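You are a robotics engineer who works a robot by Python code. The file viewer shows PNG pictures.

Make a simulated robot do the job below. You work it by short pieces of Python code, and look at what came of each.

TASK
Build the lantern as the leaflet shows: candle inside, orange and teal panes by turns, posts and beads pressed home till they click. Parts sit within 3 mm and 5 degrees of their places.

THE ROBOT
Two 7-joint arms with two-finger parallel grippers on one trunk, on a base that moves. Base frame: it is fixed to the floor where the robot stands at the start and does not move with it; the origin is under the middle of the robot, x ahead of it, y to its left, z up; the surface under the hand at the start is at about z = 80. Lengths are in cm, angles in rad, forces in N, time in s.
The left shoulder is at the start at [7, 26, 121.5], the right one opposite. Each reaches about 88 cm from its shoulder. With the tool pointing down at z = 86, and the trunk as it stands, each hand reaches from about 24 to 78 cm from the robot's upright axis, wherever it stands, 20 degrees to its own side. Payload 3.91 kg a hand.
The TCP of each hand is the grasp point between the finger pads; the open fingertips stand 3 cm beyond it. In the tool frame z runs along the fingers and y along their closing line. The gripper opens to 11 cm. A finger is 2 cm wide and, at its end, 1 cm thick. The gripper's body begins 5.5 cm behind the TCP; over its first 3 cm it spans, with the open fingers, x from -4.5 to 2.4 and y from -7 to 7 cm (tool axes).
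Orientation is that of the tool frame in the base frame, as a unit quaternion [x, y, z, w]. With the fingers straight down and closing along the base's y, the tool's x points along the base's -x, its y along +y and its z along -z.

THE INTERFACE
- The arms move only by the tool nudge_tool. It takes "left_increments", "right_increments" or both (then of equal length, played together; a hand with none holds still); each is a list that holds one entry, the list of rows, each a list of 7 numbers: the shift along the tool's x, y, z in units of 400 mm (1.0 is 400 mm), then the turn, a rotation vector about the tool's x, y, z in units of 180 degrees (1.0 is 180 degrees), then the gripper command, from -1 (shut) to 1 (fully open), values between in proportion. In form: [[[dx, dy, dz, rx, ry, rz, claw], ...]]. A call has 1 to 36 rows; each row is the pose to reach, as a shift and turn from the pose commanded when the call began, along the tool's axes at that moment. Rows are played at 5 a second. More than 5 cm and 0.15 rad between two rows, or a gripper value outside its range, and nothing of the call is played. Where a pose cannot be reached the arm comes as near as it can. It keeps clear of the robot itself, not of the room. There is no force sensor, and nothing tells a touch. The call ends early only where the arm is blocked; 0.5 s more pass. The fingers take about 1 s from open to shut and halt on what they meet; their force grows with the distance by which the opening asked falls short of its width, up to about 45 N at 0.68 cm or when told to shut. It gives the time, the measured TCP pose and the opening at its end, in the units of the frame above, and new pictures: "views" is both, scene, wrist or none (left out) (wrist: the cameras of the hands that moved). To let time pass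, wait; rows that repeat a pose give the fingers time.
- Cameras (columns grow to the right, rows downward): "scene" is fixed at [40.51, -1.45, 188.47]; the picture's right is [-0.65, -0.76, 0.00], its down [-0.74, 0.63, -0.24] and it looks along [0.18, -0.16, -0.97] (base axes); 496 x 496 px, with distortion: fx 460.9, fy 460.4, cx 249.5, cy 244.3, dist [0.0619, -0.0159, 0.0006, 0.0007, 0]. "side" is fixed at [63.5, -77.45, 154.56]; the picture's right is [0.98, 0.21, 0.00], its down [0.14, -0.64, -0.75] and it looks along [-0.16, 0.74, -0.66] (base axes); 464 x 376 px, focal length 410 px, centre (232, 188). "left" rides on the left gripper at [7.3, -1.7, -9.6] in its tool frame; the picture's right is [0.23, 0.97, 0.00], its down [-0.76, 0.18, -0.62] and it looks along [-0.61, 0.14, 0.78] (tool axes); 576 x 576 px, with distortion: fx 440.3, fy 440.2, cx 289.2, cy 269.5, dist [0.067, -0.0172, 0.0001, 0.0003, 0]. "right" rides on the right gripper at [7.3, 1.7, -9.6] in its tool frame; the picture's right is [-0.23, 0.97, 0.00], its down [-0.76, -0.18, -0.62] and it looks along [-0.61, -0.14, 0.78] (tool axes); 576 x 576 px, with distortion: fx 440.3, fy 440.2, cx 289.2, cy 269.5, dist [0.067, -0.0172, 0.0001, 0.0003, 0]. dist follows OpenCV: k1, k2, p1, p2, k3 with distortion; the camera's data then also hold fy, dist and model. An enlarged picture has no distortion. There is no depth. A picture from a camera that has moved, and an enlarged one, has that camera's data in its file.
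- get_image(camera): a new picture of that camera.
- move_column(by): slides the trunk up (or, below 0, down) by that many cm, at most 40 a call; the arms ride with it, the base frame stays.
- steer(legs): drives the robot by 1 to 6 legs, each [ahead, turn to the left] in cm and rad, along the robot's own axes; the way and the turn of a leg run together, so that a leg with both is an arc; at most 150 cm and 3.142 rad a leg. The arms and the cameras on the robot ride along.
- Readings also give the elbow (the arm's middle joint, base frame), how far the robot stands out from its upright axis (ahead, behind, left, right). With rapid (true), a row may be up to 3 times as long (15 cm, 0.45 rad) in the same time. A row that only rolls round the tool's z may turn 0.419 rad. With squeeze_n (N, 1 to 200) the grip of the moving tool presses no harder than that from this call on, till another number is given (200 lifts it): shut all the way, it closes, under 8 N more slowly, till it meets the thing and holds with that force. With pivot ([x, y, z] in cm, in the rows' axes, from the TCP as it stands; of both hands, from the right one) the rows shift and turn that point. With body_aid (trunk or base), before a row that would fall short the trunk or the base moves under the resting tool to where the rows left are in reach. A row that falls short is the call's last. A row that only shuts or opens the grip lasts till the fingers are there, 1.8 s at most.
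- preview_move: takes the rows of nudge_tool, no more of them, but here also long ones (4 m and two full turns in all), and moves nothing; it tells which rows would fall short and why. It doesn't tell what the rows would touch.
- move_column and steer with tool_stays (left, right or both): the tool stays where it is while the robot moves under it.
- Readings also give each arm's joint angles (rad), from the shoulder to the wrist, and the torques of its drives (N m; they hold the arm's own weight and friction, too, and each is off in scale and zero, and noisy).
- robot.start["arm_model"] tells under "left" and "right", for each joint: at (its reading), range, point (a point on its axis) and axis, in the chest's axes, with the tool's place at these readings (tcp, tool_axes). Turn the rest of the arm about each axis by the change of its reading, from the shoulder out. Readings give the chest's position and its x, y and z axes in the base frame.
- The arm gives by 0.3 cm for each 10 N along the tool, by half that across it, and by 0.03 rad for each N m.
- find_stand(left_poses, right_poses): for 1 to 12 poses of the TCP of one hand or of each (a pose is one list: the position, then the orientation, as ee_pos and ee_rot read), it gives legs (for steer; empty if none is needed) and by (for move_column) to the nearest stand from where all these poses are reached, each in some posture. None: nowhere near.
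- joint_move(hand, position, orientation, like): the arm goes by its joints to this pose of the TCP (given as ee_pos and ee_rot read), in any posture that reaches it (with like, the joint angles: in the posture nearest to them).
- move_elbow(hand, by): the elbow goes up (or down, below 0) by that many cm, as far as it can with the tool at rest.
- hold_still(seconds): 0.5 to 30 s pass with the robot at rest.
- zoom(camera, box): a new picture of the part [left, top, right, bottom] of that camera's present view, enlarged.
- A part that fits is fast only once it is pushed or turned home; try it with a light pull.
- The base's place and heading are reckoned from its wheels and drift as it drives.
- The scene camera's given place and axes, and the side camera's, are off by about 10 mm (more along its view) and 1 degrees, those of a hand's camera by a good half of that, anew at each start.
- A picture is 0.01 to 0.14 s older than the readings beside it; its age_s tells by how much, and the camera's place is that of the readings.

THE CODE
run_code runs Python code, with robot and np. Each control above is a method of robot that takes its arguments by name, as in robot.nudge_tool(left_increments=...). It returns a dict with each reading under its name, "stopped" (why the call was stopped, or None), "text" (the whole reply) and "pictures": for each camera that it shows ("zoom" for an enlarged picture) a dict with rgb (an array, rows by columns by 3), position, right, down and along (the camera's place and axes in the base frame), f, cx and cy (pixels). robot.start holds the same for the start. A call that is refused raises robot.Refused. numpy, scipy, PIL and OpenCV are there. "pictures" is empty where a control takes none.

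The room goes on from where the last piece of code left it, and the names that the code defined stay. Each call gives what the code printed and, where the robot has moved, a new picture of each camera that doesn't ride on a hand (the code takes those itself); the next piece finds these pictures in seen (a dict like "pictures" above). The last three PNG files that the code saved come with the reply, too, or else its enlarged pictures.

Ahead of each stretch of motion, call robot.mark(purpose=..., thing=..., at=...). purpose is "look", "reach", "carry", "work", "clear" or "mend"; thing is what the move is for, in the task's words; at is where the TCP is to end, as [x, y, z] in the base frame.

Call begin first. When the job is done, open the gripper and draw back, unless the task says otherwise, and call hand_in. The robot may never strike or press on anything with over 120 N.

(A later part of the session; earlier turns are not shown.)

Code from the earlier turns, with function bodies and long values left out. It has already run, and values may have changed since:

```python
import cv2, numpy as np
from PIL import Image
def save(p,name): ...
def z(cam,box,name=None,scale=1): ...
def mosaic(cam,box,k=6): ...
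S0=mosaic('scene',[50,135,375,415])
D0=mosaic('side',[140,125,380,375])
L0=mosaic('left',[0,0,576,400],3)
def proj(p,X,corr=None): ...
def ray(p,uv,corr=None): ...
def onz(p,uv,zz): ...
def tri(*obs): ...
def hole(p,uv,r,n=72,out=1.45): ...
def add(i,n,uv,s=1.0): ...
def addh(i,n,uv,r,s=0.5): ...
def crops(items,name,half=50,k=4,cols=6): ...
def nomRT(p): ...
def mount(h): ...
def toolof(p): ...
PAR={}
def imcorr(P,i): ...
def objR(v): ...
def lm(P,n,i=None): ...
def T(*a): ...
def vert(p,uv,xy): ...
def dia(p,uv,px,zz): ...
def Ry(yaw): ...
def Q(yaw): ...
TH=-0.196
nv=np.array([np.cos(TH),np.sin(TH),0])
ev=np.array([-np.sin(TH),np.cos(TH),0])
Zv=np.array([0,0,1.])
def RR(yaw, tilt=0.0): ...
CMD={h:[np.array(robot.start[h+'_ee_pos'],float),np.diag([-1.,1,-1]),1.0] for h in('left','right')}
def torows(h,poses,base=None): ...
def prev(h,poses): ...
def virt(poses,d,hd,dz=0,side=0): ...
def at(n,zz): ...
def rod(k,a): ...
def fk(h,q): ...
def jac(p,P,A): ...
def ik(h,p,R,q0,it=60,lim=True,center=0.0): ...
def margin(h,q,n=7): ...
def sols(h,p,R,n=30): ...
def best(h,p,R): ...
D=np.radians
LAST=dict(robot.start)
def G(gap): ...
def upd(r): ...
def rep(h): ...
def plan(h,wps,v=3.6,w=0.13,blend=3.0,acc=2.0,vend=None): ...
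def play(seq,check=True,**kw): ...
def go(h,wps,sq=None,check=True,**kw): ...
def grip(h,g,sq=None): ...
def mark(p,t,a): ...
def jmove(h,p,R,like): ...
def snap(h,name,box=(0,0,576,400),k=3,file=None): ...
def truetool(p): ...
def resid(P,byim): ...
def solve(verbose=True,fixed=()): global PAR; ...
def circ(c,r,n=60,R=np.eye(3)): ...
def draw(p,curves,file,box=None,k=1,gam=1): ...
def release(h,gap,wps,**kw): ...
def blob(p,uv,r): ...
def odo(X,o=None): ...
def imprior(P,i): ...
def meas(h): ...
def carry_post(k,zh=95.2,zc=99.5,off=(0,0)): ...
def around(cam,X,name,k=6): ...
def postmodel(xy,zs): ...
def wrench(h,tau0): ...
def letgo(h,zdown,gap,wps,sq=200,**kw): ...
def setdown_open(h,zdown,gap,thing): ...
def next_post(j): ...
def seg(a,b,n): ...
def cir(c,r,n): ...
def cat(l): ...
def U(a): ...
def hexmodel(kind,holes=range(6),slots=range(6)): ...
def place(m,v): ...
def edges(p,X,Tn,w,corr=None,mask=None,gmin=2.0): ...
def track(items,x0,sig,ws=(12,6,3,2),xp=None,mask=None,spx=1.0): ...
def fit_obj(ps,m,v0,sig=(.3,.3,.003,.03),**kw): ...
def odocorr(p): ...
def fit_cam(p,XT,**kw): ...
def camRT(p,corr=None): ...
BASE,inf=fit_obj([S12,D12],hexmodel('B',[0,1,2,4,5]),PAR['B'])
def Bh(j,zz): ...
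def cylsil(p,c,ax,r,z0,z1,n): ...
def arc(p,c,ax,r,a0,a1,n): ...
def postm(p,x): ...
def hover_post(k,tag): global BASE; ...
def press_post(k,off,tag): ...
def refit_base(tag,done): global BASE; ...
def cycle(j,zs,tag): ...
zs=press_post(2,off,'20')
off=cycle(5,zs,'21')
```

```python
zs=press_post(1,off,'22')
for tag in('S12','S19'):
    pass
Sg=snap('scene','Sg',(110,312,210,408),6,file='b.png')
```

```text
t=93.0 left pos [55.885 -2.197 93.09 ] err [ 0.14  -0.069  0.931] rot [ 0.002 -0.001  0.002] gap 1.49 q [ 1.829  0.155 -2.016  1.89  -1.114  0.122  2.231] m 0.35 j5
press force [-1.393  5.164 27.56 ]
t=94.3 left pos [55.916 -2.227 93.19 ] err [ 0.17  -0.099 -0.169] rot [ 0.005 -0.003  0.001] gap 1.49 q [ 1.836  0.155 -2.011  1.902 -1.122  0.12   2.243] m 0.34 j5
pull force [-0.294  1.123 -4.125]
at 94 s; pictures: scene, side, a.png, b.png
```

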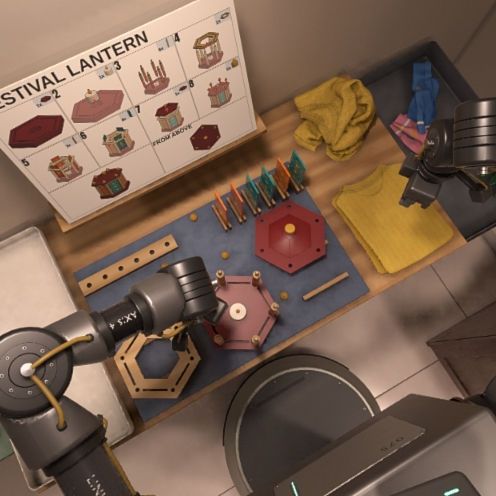

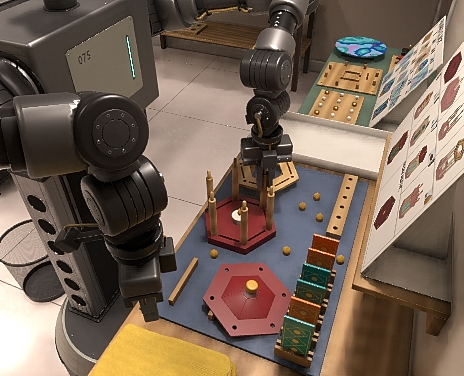

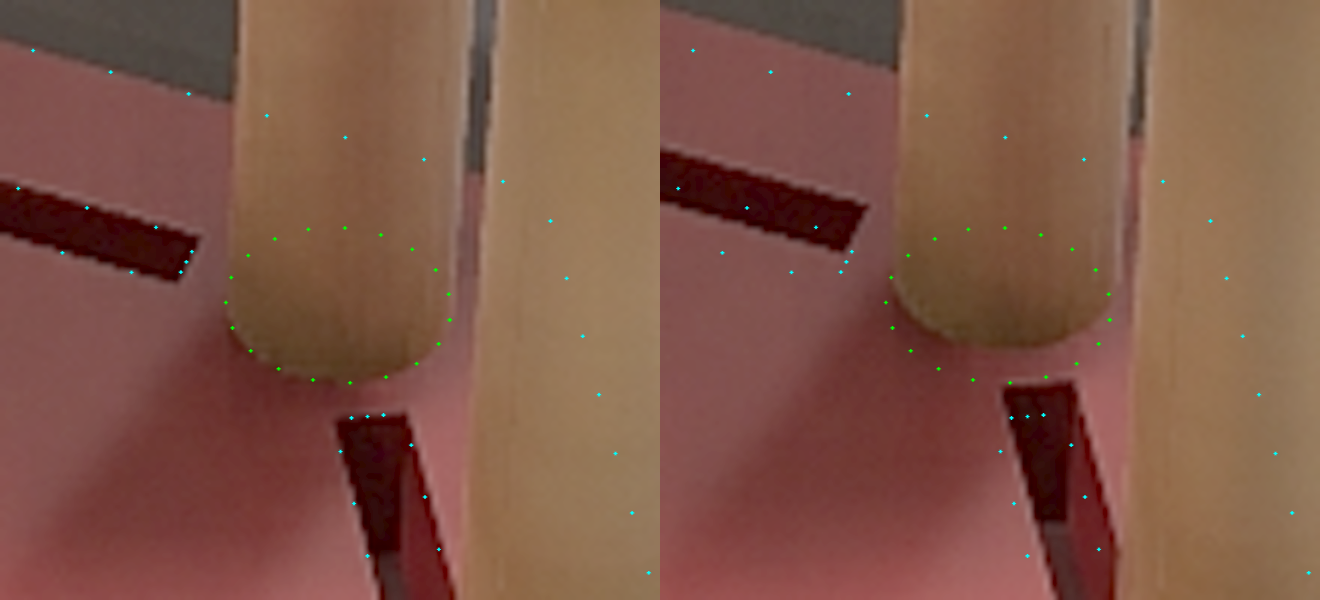

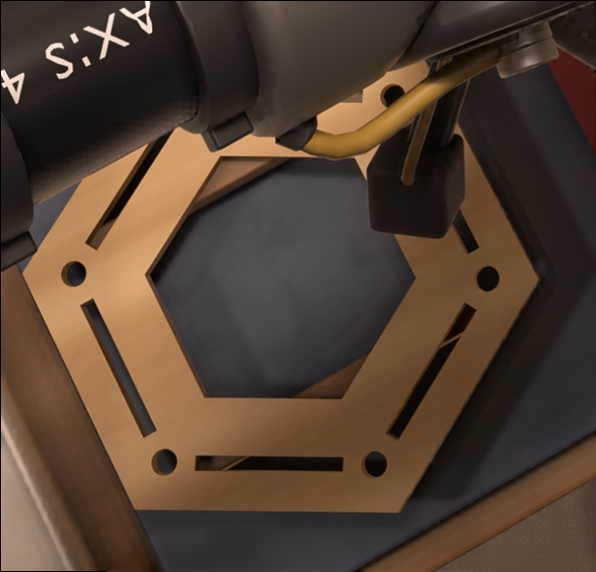

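```python
RING,inf=fit_obj([S0,D0],hexmodel('G'),PAR['G'],sig=(.2,.2,.2,.02)); print(RING,inf)
print(fit_obj([Sg],hexmodel('G'),RING))
def uv_(X): return np.round([X@nv,X@ev,X[2]],2)
print('ring',uv_(RING[:3]))
# tray's near rim and foot: lines along u; intersect planes from two cameras
def lineuv(obs):
    A=[];b=[]
    for p,uv in obs:
        t,d=ray(p,uv); n=np.cross(d,nv); A.append([n@ev,n@Zv]); b.append(n@t)
    return np.linalg.lstsq(np.array(A),np.array(b),rcond=None)[0]
draw(L0,[np.array([RING[:3]*[1,1,0]+ev*dv+nv*du+Zv*zz for du in np.arange(-2,14,1.)]) for dv,zz in[(10,80.5),(11,80.5),(11,84),(12,84)]],'a.png',(900,0,1700,800))
draw(D0,[np.array([RING[:3]*[1,1,0]+ev*dv+nv*du+Zv*zz for du in np.arange(-10,22,1.)]) for dv,zz in[(10,80.5),(11,80.5),(11,84),(12,84)]],'b.png',(560,0,1300,400),2);
```

```text
[54.59  12.353 83.687 -0.196] {'n': 823, 'inl': 802, 'med': 0.19, 'sd': array([0.006, 0.009, 0.013, 0.001])}
(array([54.596, 12.352, 83.687, -0.196]), {'n': 329, 'inl': 289, 'med': 0.21, 'sd': array([0.009, 0.009, 0.003, 0.002])})
ring [51.14 22.75 83.69]
at 94 s; pictures: a.png, b.png
```

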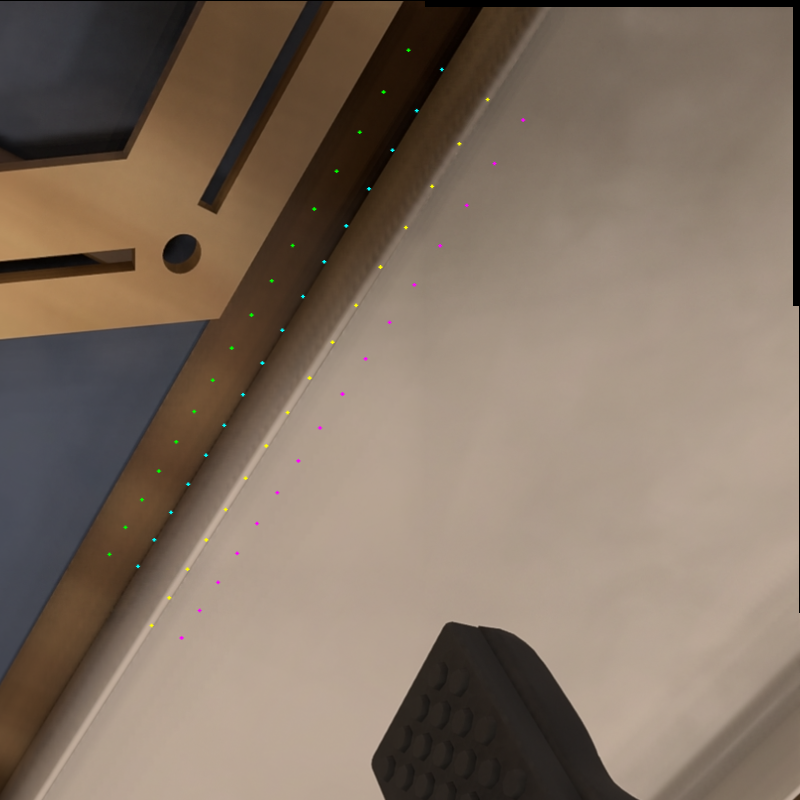

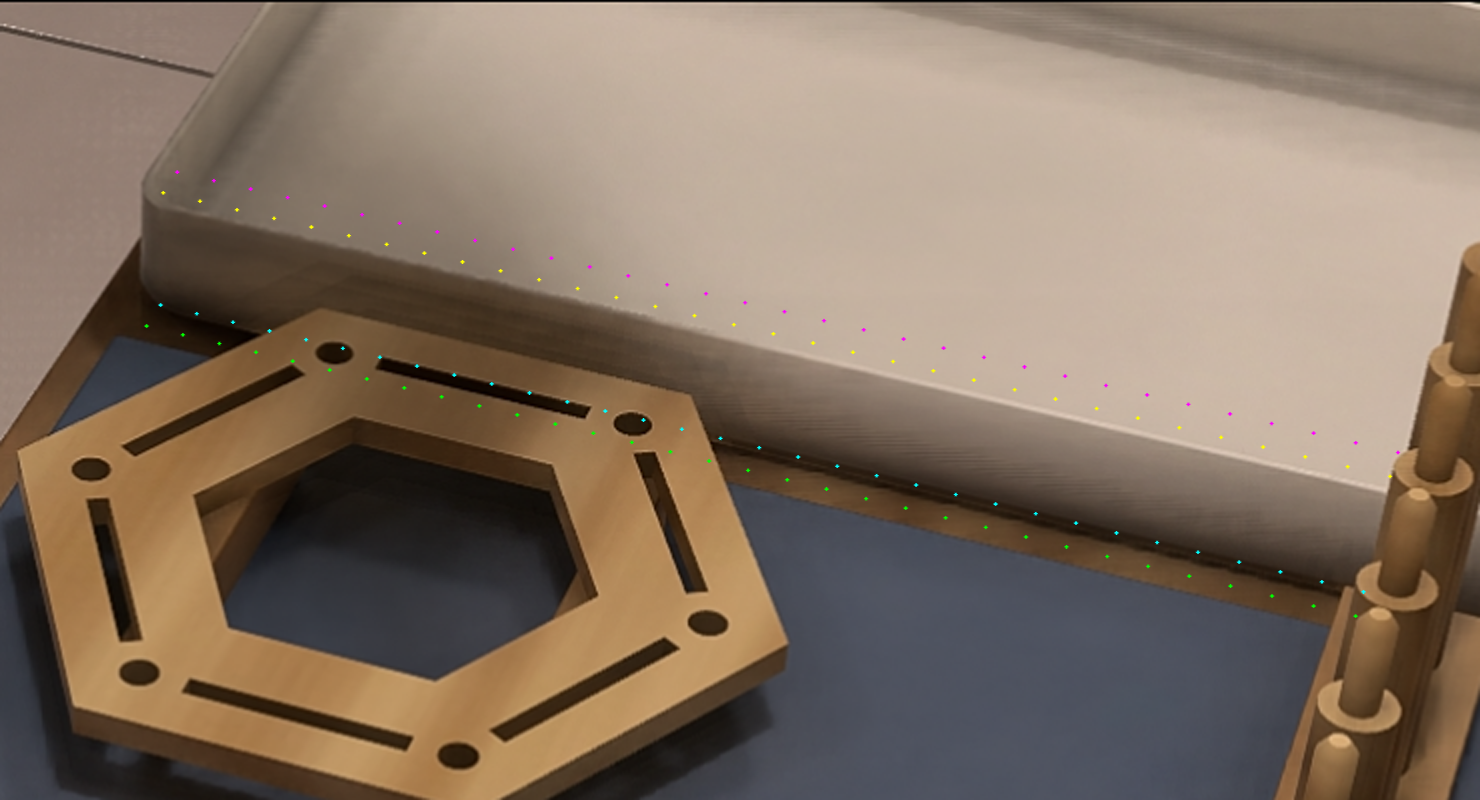

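```python
setdown_open('left',zs,2.8,'post')
Rr=RR(RING[3]-np.pi)
gp=RING[:3]+6.27*U(RING[3]+np.pi/2); gp[2]=85.2; gp+=[-0.08,0.03,0]
p=CMD['left'][0].copy()
mark('reach','ring',gp)
go('left',[(np.r_[p[:2],101.8],None,None),(np.r_[(p+(gp-p)*.5)[:2],101.8],RR(TH-D(120)),G(4.5)),(np.r_[gp[:2],94],Rr,G(5.1)),(gp,None,None)],blend=2.5,acc=1.5,w=.14)
L23=snap('left','L23',file='a.png')
inf=fit_cam(L23,place(hexmodel('G'),RING),ws=(20,10,5,2)); print(inf,truetool(L23),truetool(L23)[1]-CMD['left'][0])
Image.fromarray(cv2.resize(draw(L23,[place(hexmodel('G'),RING)[0]],None),None,fx=.7,fy=.7,interpolation=cv2.INTER_AREA)).save('a.png')
```

```text
t=95.5 left pos [55.705 -2.058 93.   ] err [-0.041  0.07  -0.009] rot [ 0.002 -0.001  0.001] gap 2.78 q [ 1.838  0.155 -2.028  1.899 -1.1    0.122  2.238] m 0.37 j5
t=100.6 left pos [55.845 18.703 85.12 ] err [ 0.115  0.17  -0.08 ] rot [ 0.002  0.004 -0.   ] gap 5.09 q [ 1.688  0.693 -2.161  2.108 -1.077 -0.173 -0.225] m 0.39 j5
{'n': 157, 'inl': 119, 'med': 0.52, 'sd': array([0.02 , 0.027, 0.018, 0.002, 0.001, 0.001])} (array([[ 0.981, -0.195, -0.002],
       [-0.195, -0.981,  0.002],
       [-0.003, -0.001, -1.   ]]), array([55.77 , 18.555, 85.22 ])) [0.04  0.021 0.02 ]
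at 101 s; pictures: scene, side, a.png
```

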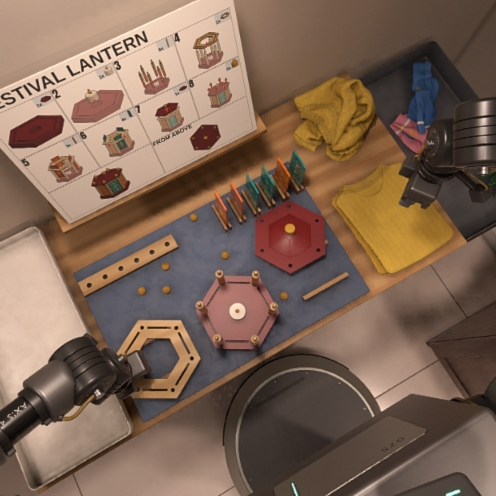

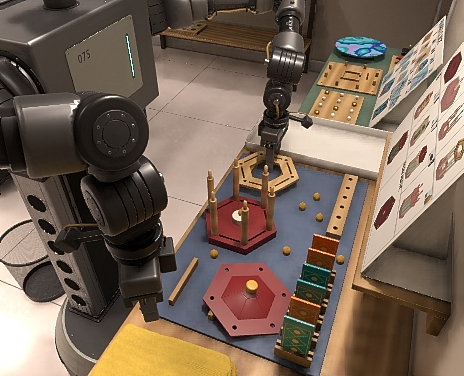

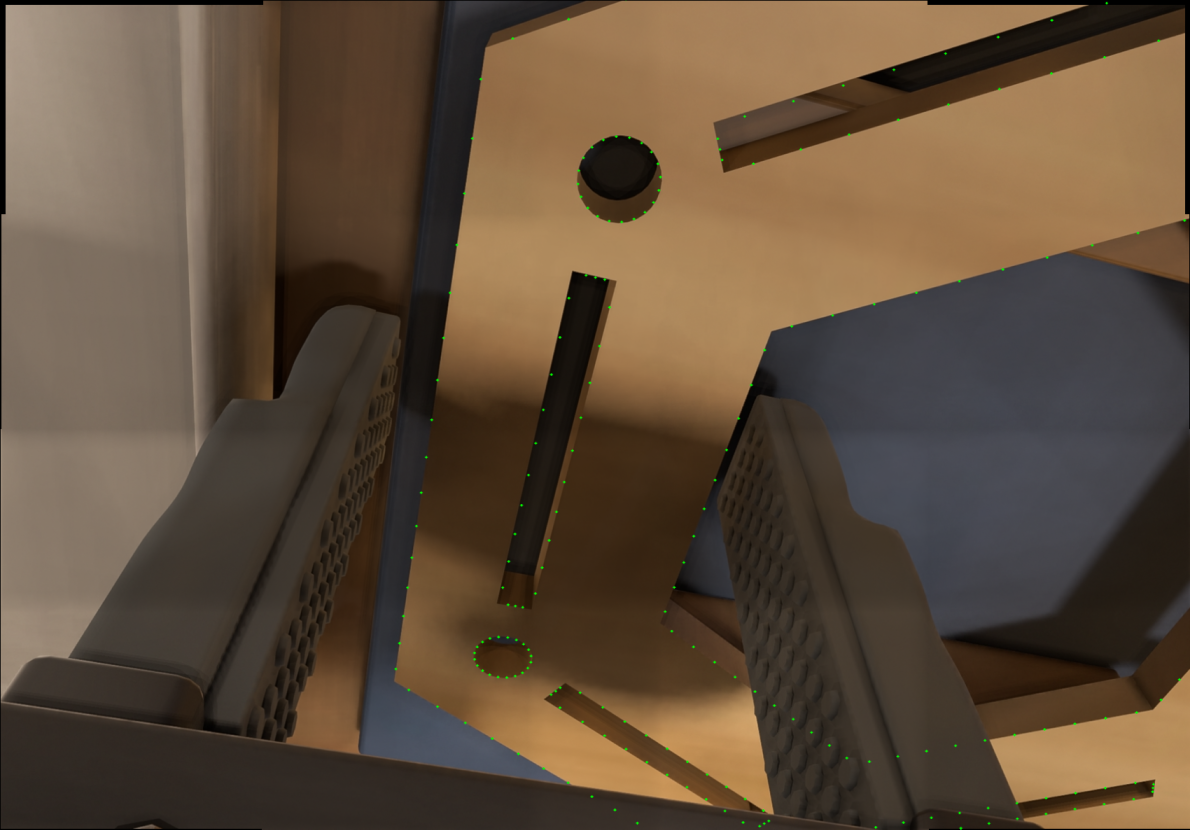

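```python
S24=snap('scene','S24',(186,260,290,364),6); D24=snap('side','D24',(195,150,285,260),6)
BASE,inf=fit_obj([S24,D24],hexmodel('B',[]),BASE); print(BASE,inf)
def tipm(p,x):
    c=x[:3]
    l=[cir(c,.205,12),cylsil(p,c,Zv,.42,-2.0,-.45,6)] if p['cam']!='scene' else [cir(c,.205,16)]
    l.append(arc(p,c-Zv*2.25,Zv,.79,0 if p['cam']!='scene' else 0,80,8))
    return cat(l)
TIPS=[]
for j in range(6):
    x,inf=track([(p,lambda x,p=p:(*tipm(p,x),None)) for p in(S24,D24)],Bh(j,96.37),[.1,.1,.1],ws=(3,2,2))
    TIPS.append(x); print(j,x,x-Bh(j,BASE[2]),inf['inl'],inf['n'])
a=draw(S24,[np.vstack([tipm(S24,x)[0] for x in TIPS])],'a.png',k=2); b=draw(D24,[np.vstack([tipm(D24,x)[0] for x in TIPS])],'b.png',k=2)
```

```text
[50.885 -7.662 83.075 -0.203] {'n': 438, 'inl': 406, 'med': 0.33, 'sd': array([0.01 , 0.009, 0.003, 0.002])}
0 [58.315 -9.178 96.354] [-0.006  0.015 13.279] 62 72
1 [55.925 -1.974 96.367] [-0.004  0.013 13.291] 71 72
2 [48.493 -0.443 96.353] [ 0.001  0.013 13.277] 62 68
3 [43.453 -6.111 96.346] [ 0.005  0.02  13.271] 60 67
4 [ 45.833 -13.32   96.35 ] [-0.007  0.017 13.275] 67 71
5 [ 53.271 -14.852  96.355] [-0.006  0.016 13.28 ] 67 72
at 101 s; pictures: a.png, b.png
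```

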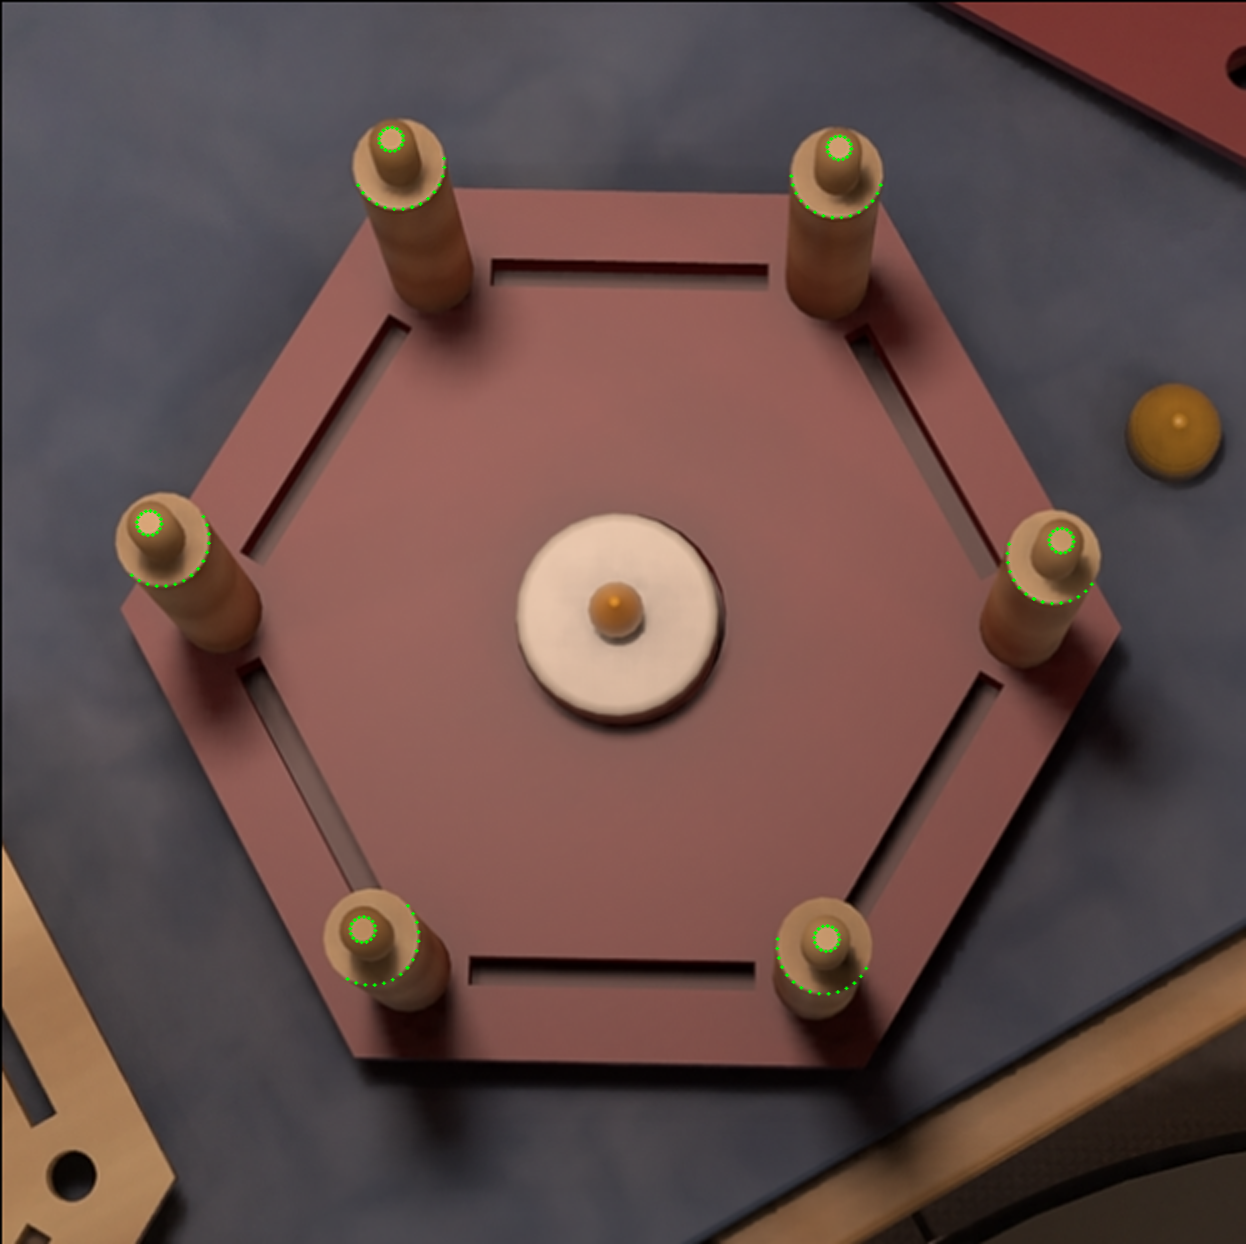

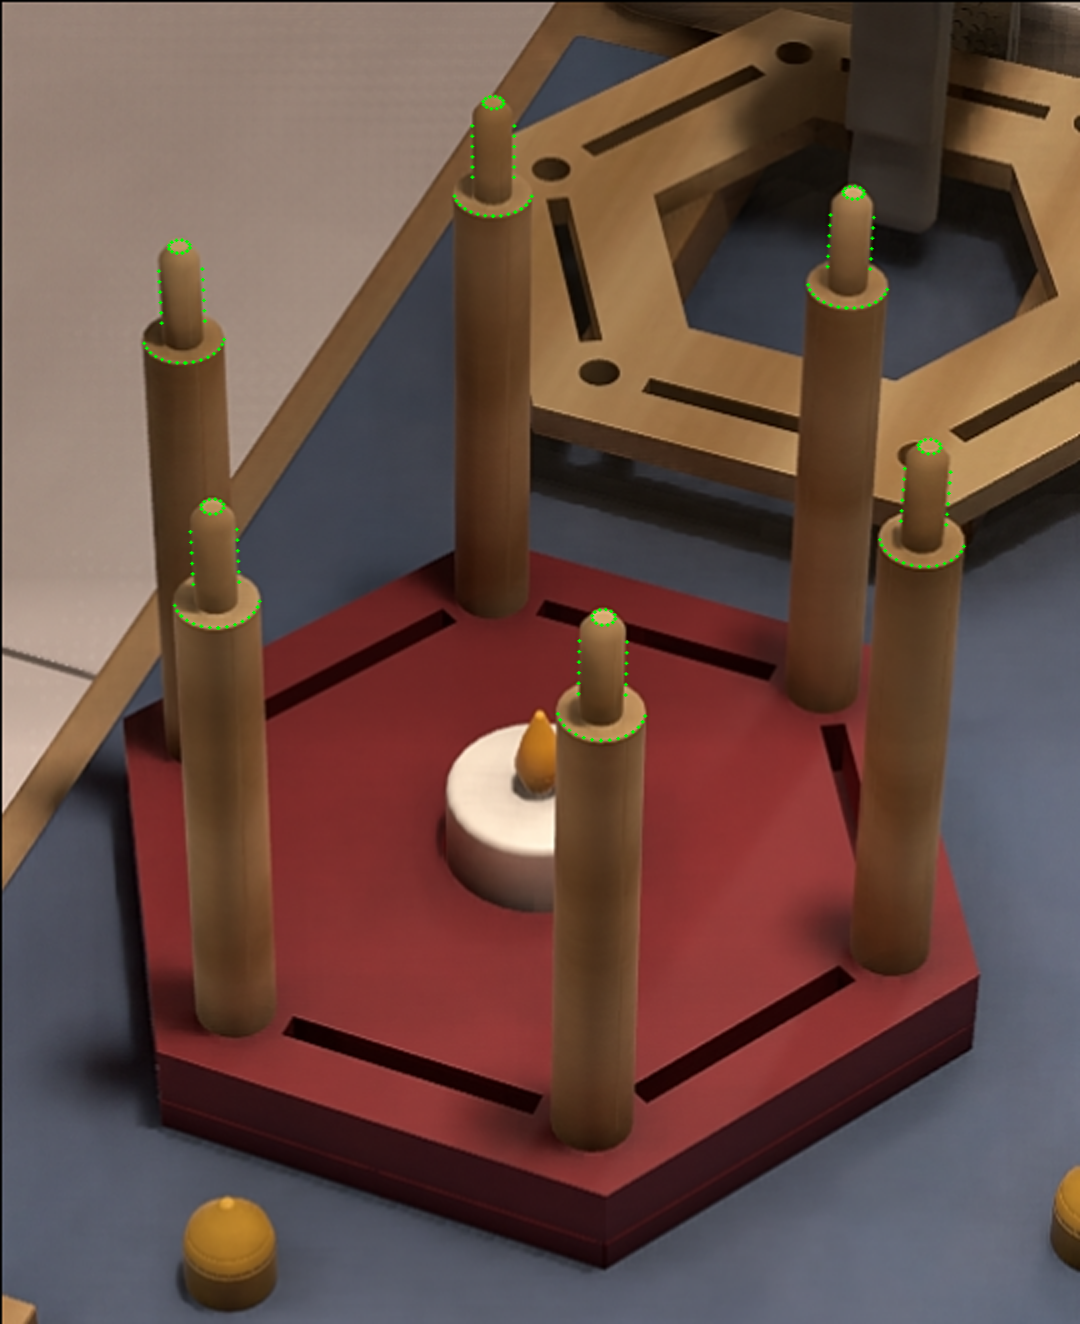

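```python
grip('left',-1)
p=CMD['left'][0].copy()
tg=BASE[:3]+6.27*U(BASE[3]+np.pi/2)+[-0.12,0.08,0]; tg[2]=99.8
mark('carry','ring',[tg[0],tg[1],96.45])
go('left',[(np.r_[p[:2],102.3],None,None),(np.r_[tg[:2],102.3],RR(BASE[3]-np.pi),None),(tg,None,None)],v=3,blend=2.5,acc=1.2)
L25=snap('left','L25'); S25=snap('scene','S25',(180,256,290,368),6); D25=snap('side','D25',(190,140,290,260),6)
g0=np.r_[BASE[:2],RING[2]+tg[2]-85.2,BASE[3],0,0]
a=draw(D25,[place(hexmodel('G'),g0)[0]],'a.png',k=2); draw(S25,[place(hexmodel('G'),g0)[0]],'b.png',k=1.5)
Image.fromarray(cv2.resize(draw(L25,[place(hexmodel('G'),g0)[0]],None),None,fx=.7,fy=.7,interpolation=cv2.INTER_AREA)).save('c.png')
```

```text
t=101.3 left pos [55.815 18.653 85.15 ] err [ 0.085  0.12  -0.05 ] rot [ 0.     0.004 -0.   ] gap 3.81 q [ 1.689  0.693 -2.159  2.11  -1.079 -0.171 -0.225] m 0.39 j5
t=105.1 left pos [52.213 -1.643 99.84 ] err [ 0.184 -0.203  0.04 ] rot [0.004 0.004 0.007] gap 3.81 q [ 1.963  0.185 -1.906  2.068 -1.164  0.222  0.291] m 0.30 j5
at 105 s; pictures: scene, side, a.png, b.png, c.png
```

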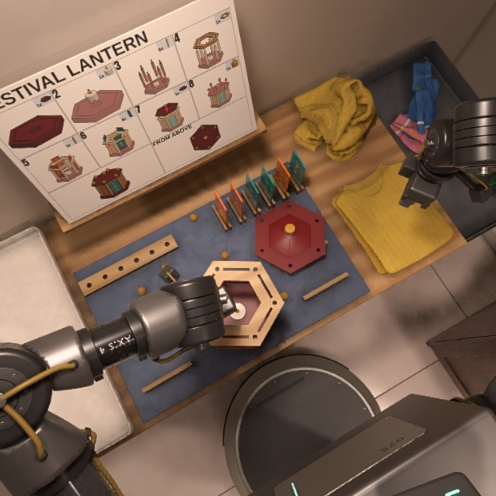

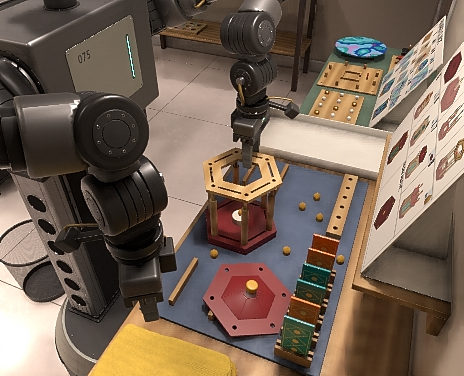

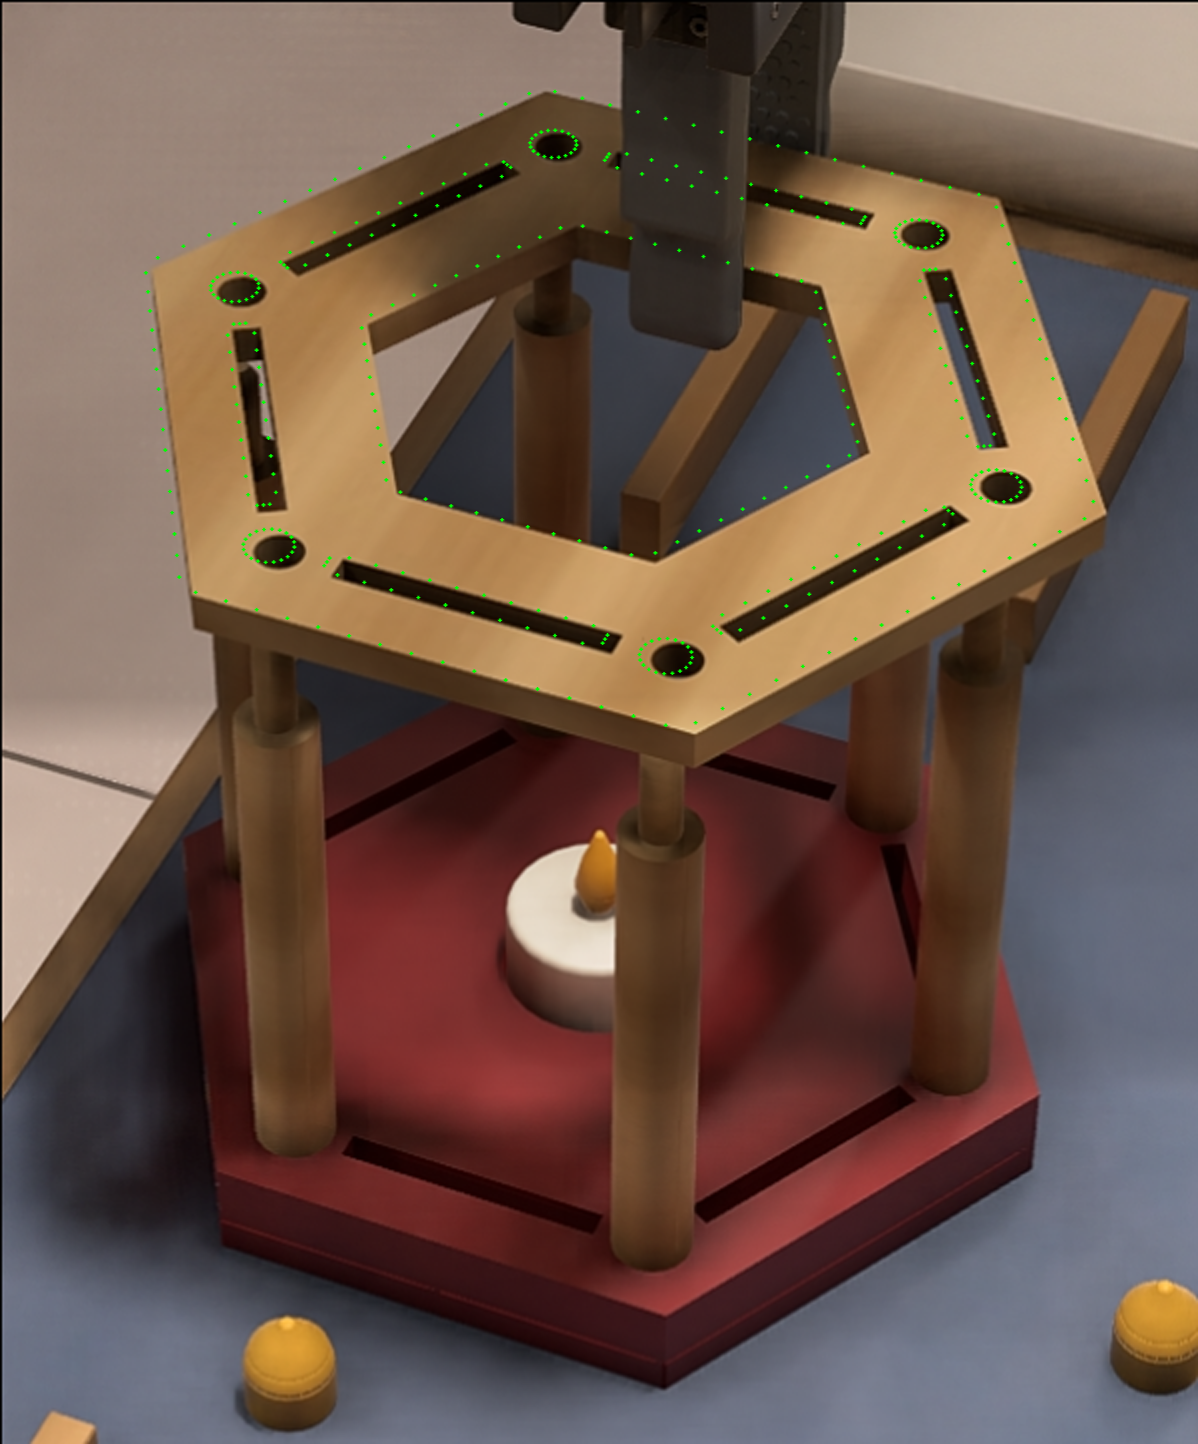

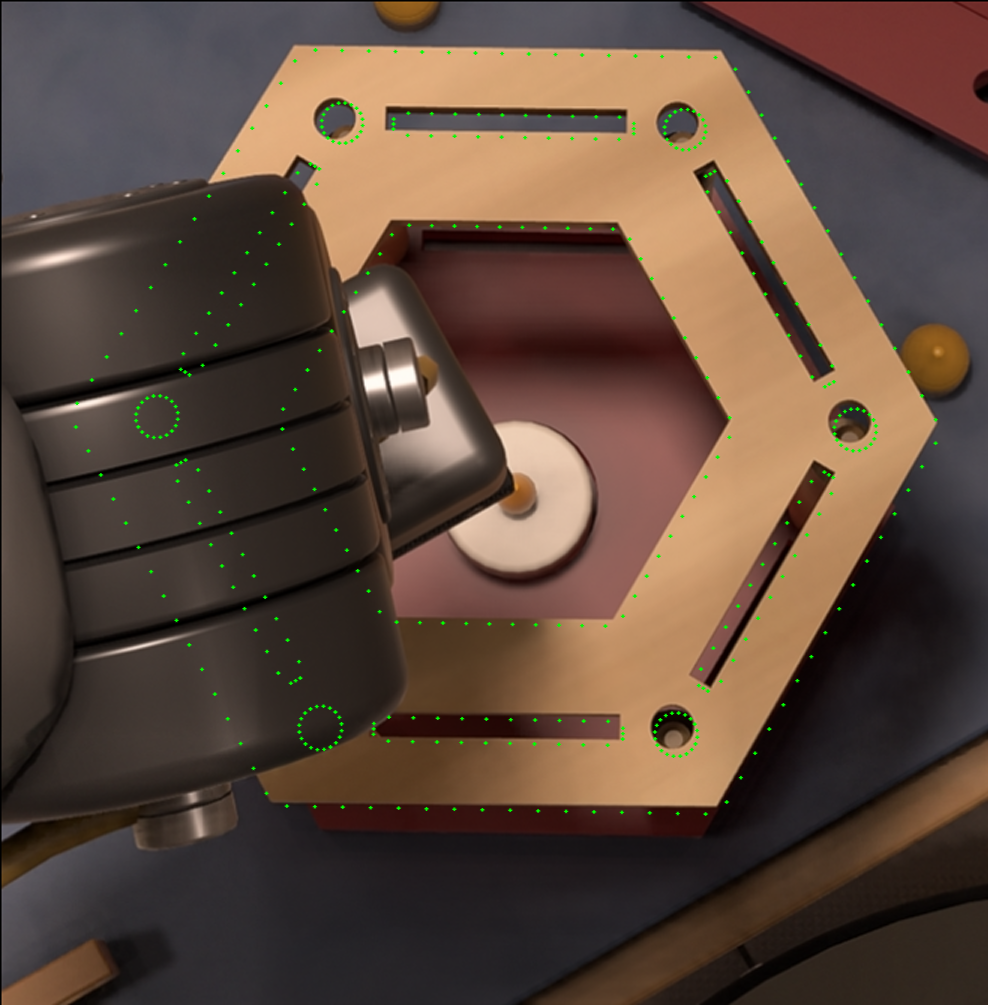

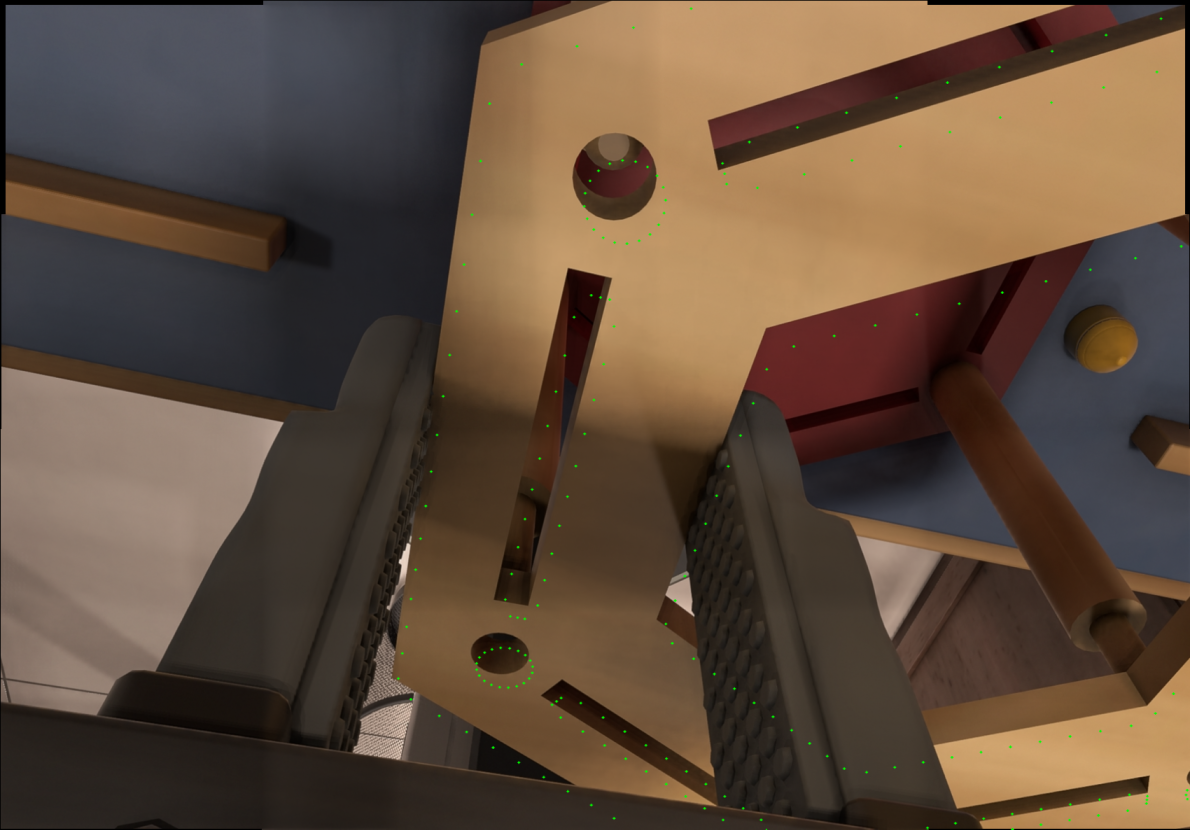

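```python
g,inf=fit_obj([S25,D25],hexmodel('G'),g0,sig=(.3,.3,.3,.03,.03,.03),ws=(8,5,3,2)); print(g,g-g0,inf)
for j in range(6):
    print(j,(place((np.array([PAR['dim'][0]*U(j*np.pi/3)-[0,0,.8]]),np.zeros((1,3))),g)[0][0]-TIPS[j]))
a=draw(D25,[place(hexmodel('G'),g)[0]],'a.png',(60,30,580,400),k=2)
```

```text
[51.058 -7.67  98.23  -0.196  0.003 -0.   ] [ 0.173 -0.008 -0.057  0.007  0.003 -0.   ] {'n': 736, 'inl': 696, 'med': 0.23, 'sd': array([0.006, 0.008, 0.01 , 0.001, 0.002, 0.002])}
0 [0.191 0.035 1.074]
1 [0.135 0.018 1.085]
2 [ 0.12  -0.036  1.101]
3 [ 0.158 -0.08   1.086]
4 [ 0.223 -0.059  1.059]
5 [ 0.233 -0.003  1.052]
at 105 s; pictures: a.png
```

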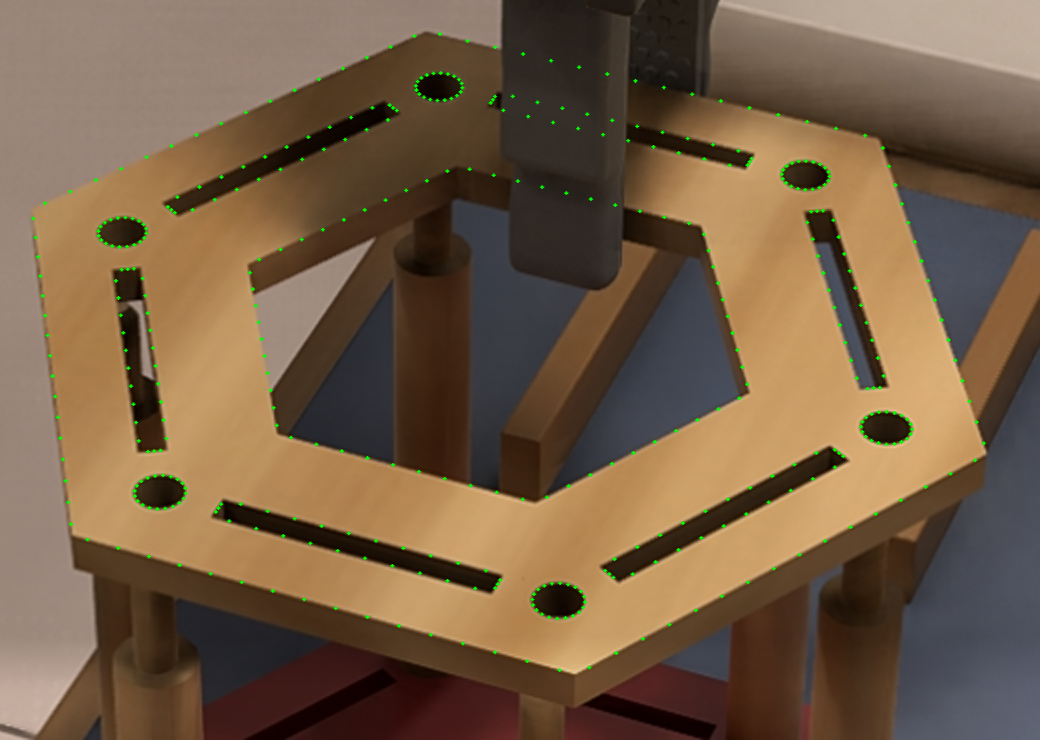

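```python
def moveobj(h,cur,des):
    """tool pose that takes a held object from pose cur to pose des"""
    Rc_=objR(np.r_[cur,np.zeros(6-len(cur))]); Rd=objR(np.r_[des,np.zeros(6-len(des))]); dR=Rd@Rc_.T
    return np.array(des[:3])+dR@(CMD[h][0]-cur[:3]),dR@CMD[h][1]
tc=np.mean(TIPS,0); tau0=np.array(LAST['left_joint torques'])
p1,R1_=moveobj('left',g,np.r_[tc[:2],tc[2]+.8+.5,BASE[3],0,0])
go('left',[(p1,R1_,None),(p1-[0,0,1.2],None,None)],v=.5,blend=.15)
print(wrench('left',tau0))
S26=snap('scene','S26',(180,256,290,368),6); D26=snap('side','D26',(190,140,290,260),6)
g0=np.r_[tc[:2],tc[2]+.1,BASE[3],0,0]
g,inf=fit_obj([S26,D26],hexmodel('G'),g0,sig=(.3,.3,.3,.03,.03,.03),ws=(8,5,3,2)); print(g,g-g0,inf)
a=draw(D26,[place(hexmodel('G'),g)[0]],'a.png',(60,30,580,450),k=2); draw(S26,[],'b.png')
```

```text
t=106.2 left pos [52.122 -1.424 97.93 ] err [ 0.223 -0.005 -0.073] rot [-0.007  0.001  0.002] gap 3.81 q [ 1.925  0.185 -1.922  2.075 -1.152  0.168  0.283] m 0.31 j5
[ 0.205 -0.095  1.788]
[50.813 -7.651 96.489 -0.208 -0.007 -0.003] [-0.069 -0.004  0.035 -0.005 -0.007 -0.003] {'n': 736, 'inl': 719, 'med': 0.22, 'sd': array([0.006, 0.008, 0.01 , 0.001, 0.002, 0.002])}
at 106 s; pictures: scene, side, a.png, b.png
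```

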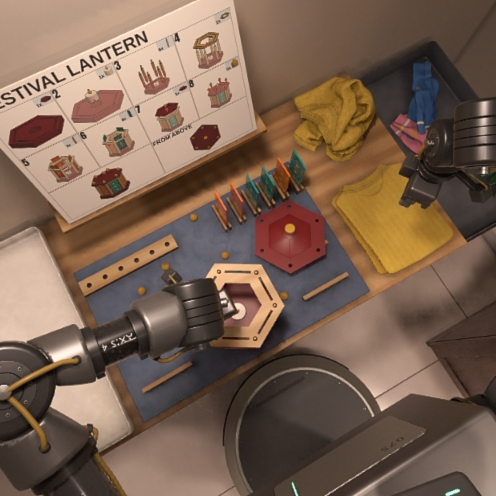

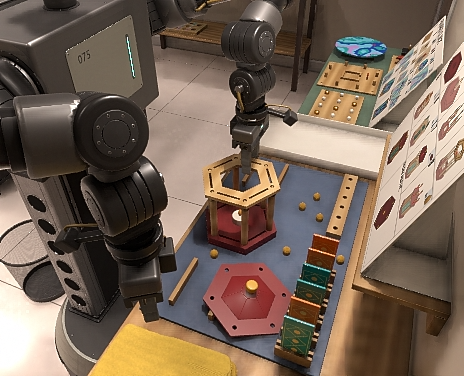

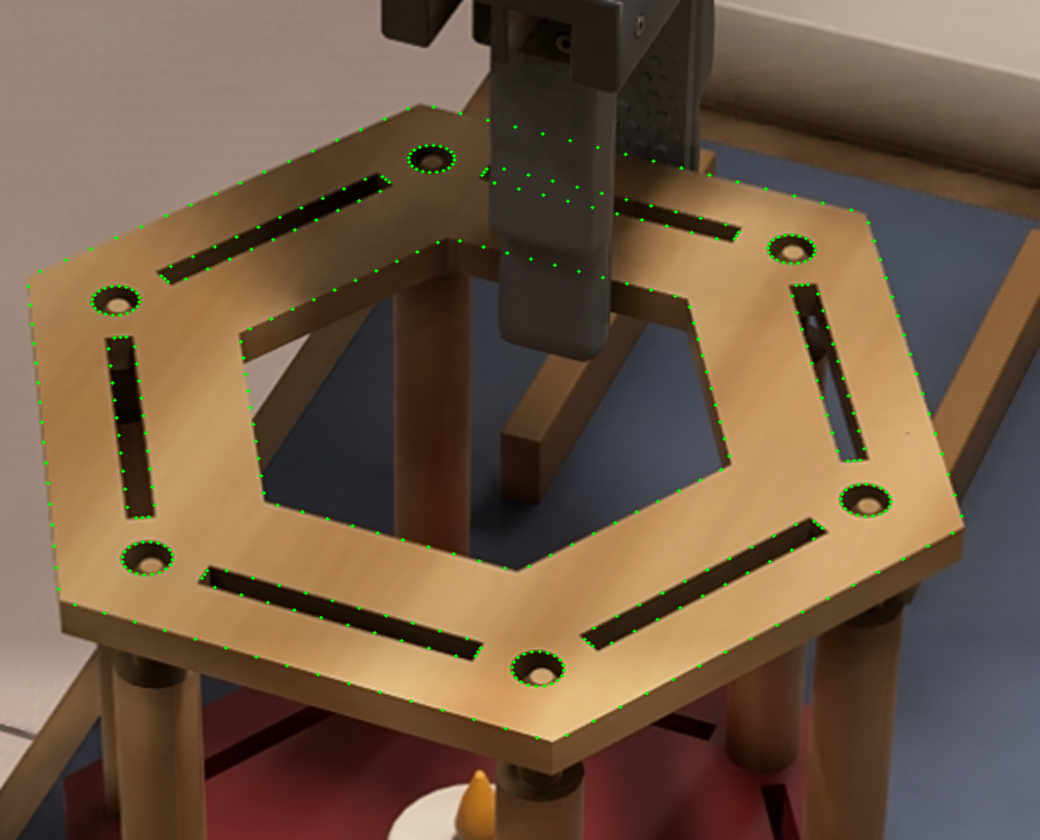

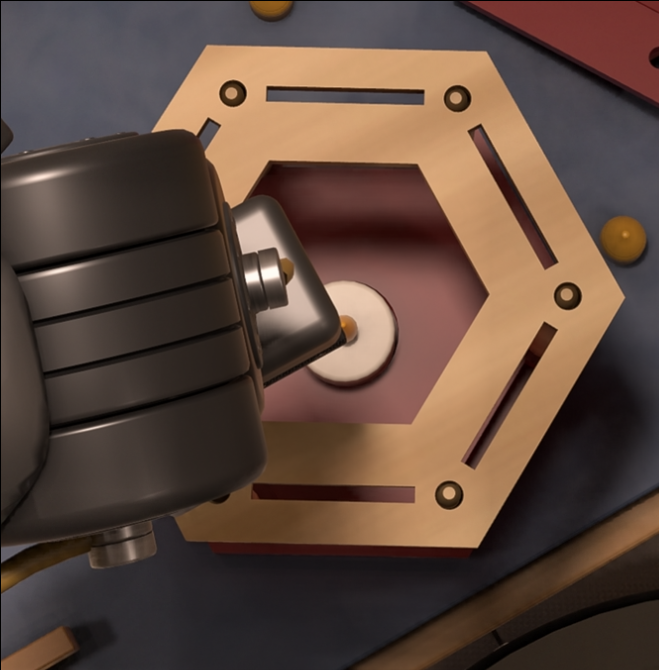

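```python
p=CMD['left'][0].copy()
go('left',[(p+[0.02,0,-1.65],None,None)],v=.6)
print(wrench('left',tau0))
S27=snap('scene','S27',(180,256,290,368),6); D27=snap('side','D27',(190,140,290,260),6)
g0=np.r_[tc[:2],94.9,BASE[3],0,0]
g,inf=fit_obj([S27,D27],hexmodel('G',[]),g0,sig=(.3,.3,.3,.03,.03,.03),ws=(8,5,3,2)); print(g,g-g0,inf)
a=draw(D27,[],'a.png',k=1.6)
```

```text
t=107.1 left pos [52.103 -1.594 96.4  ] err [ 0.183 -0.175  0.047] rot [-0.004  0.002  0.004] gap 3.81 q [ 1.89   0.178 -1.937  2.065 -1.147  0.133  0.279] m 0.32 j5
[1.54  0.867 7.595]
[50.801 -7.703 95.05  -0.205 -0.007 -0.003] [-0.08  -0.057  0.15  -0.002 -0.007 -0.003] {'n': 523, 'inl': 500, 'med': 0.19, 'sd': array([0.008, 0.009, 0.012, 0.002, 0.002, 0.002])}
at 107 s; pictures: scene, side, a.png
```

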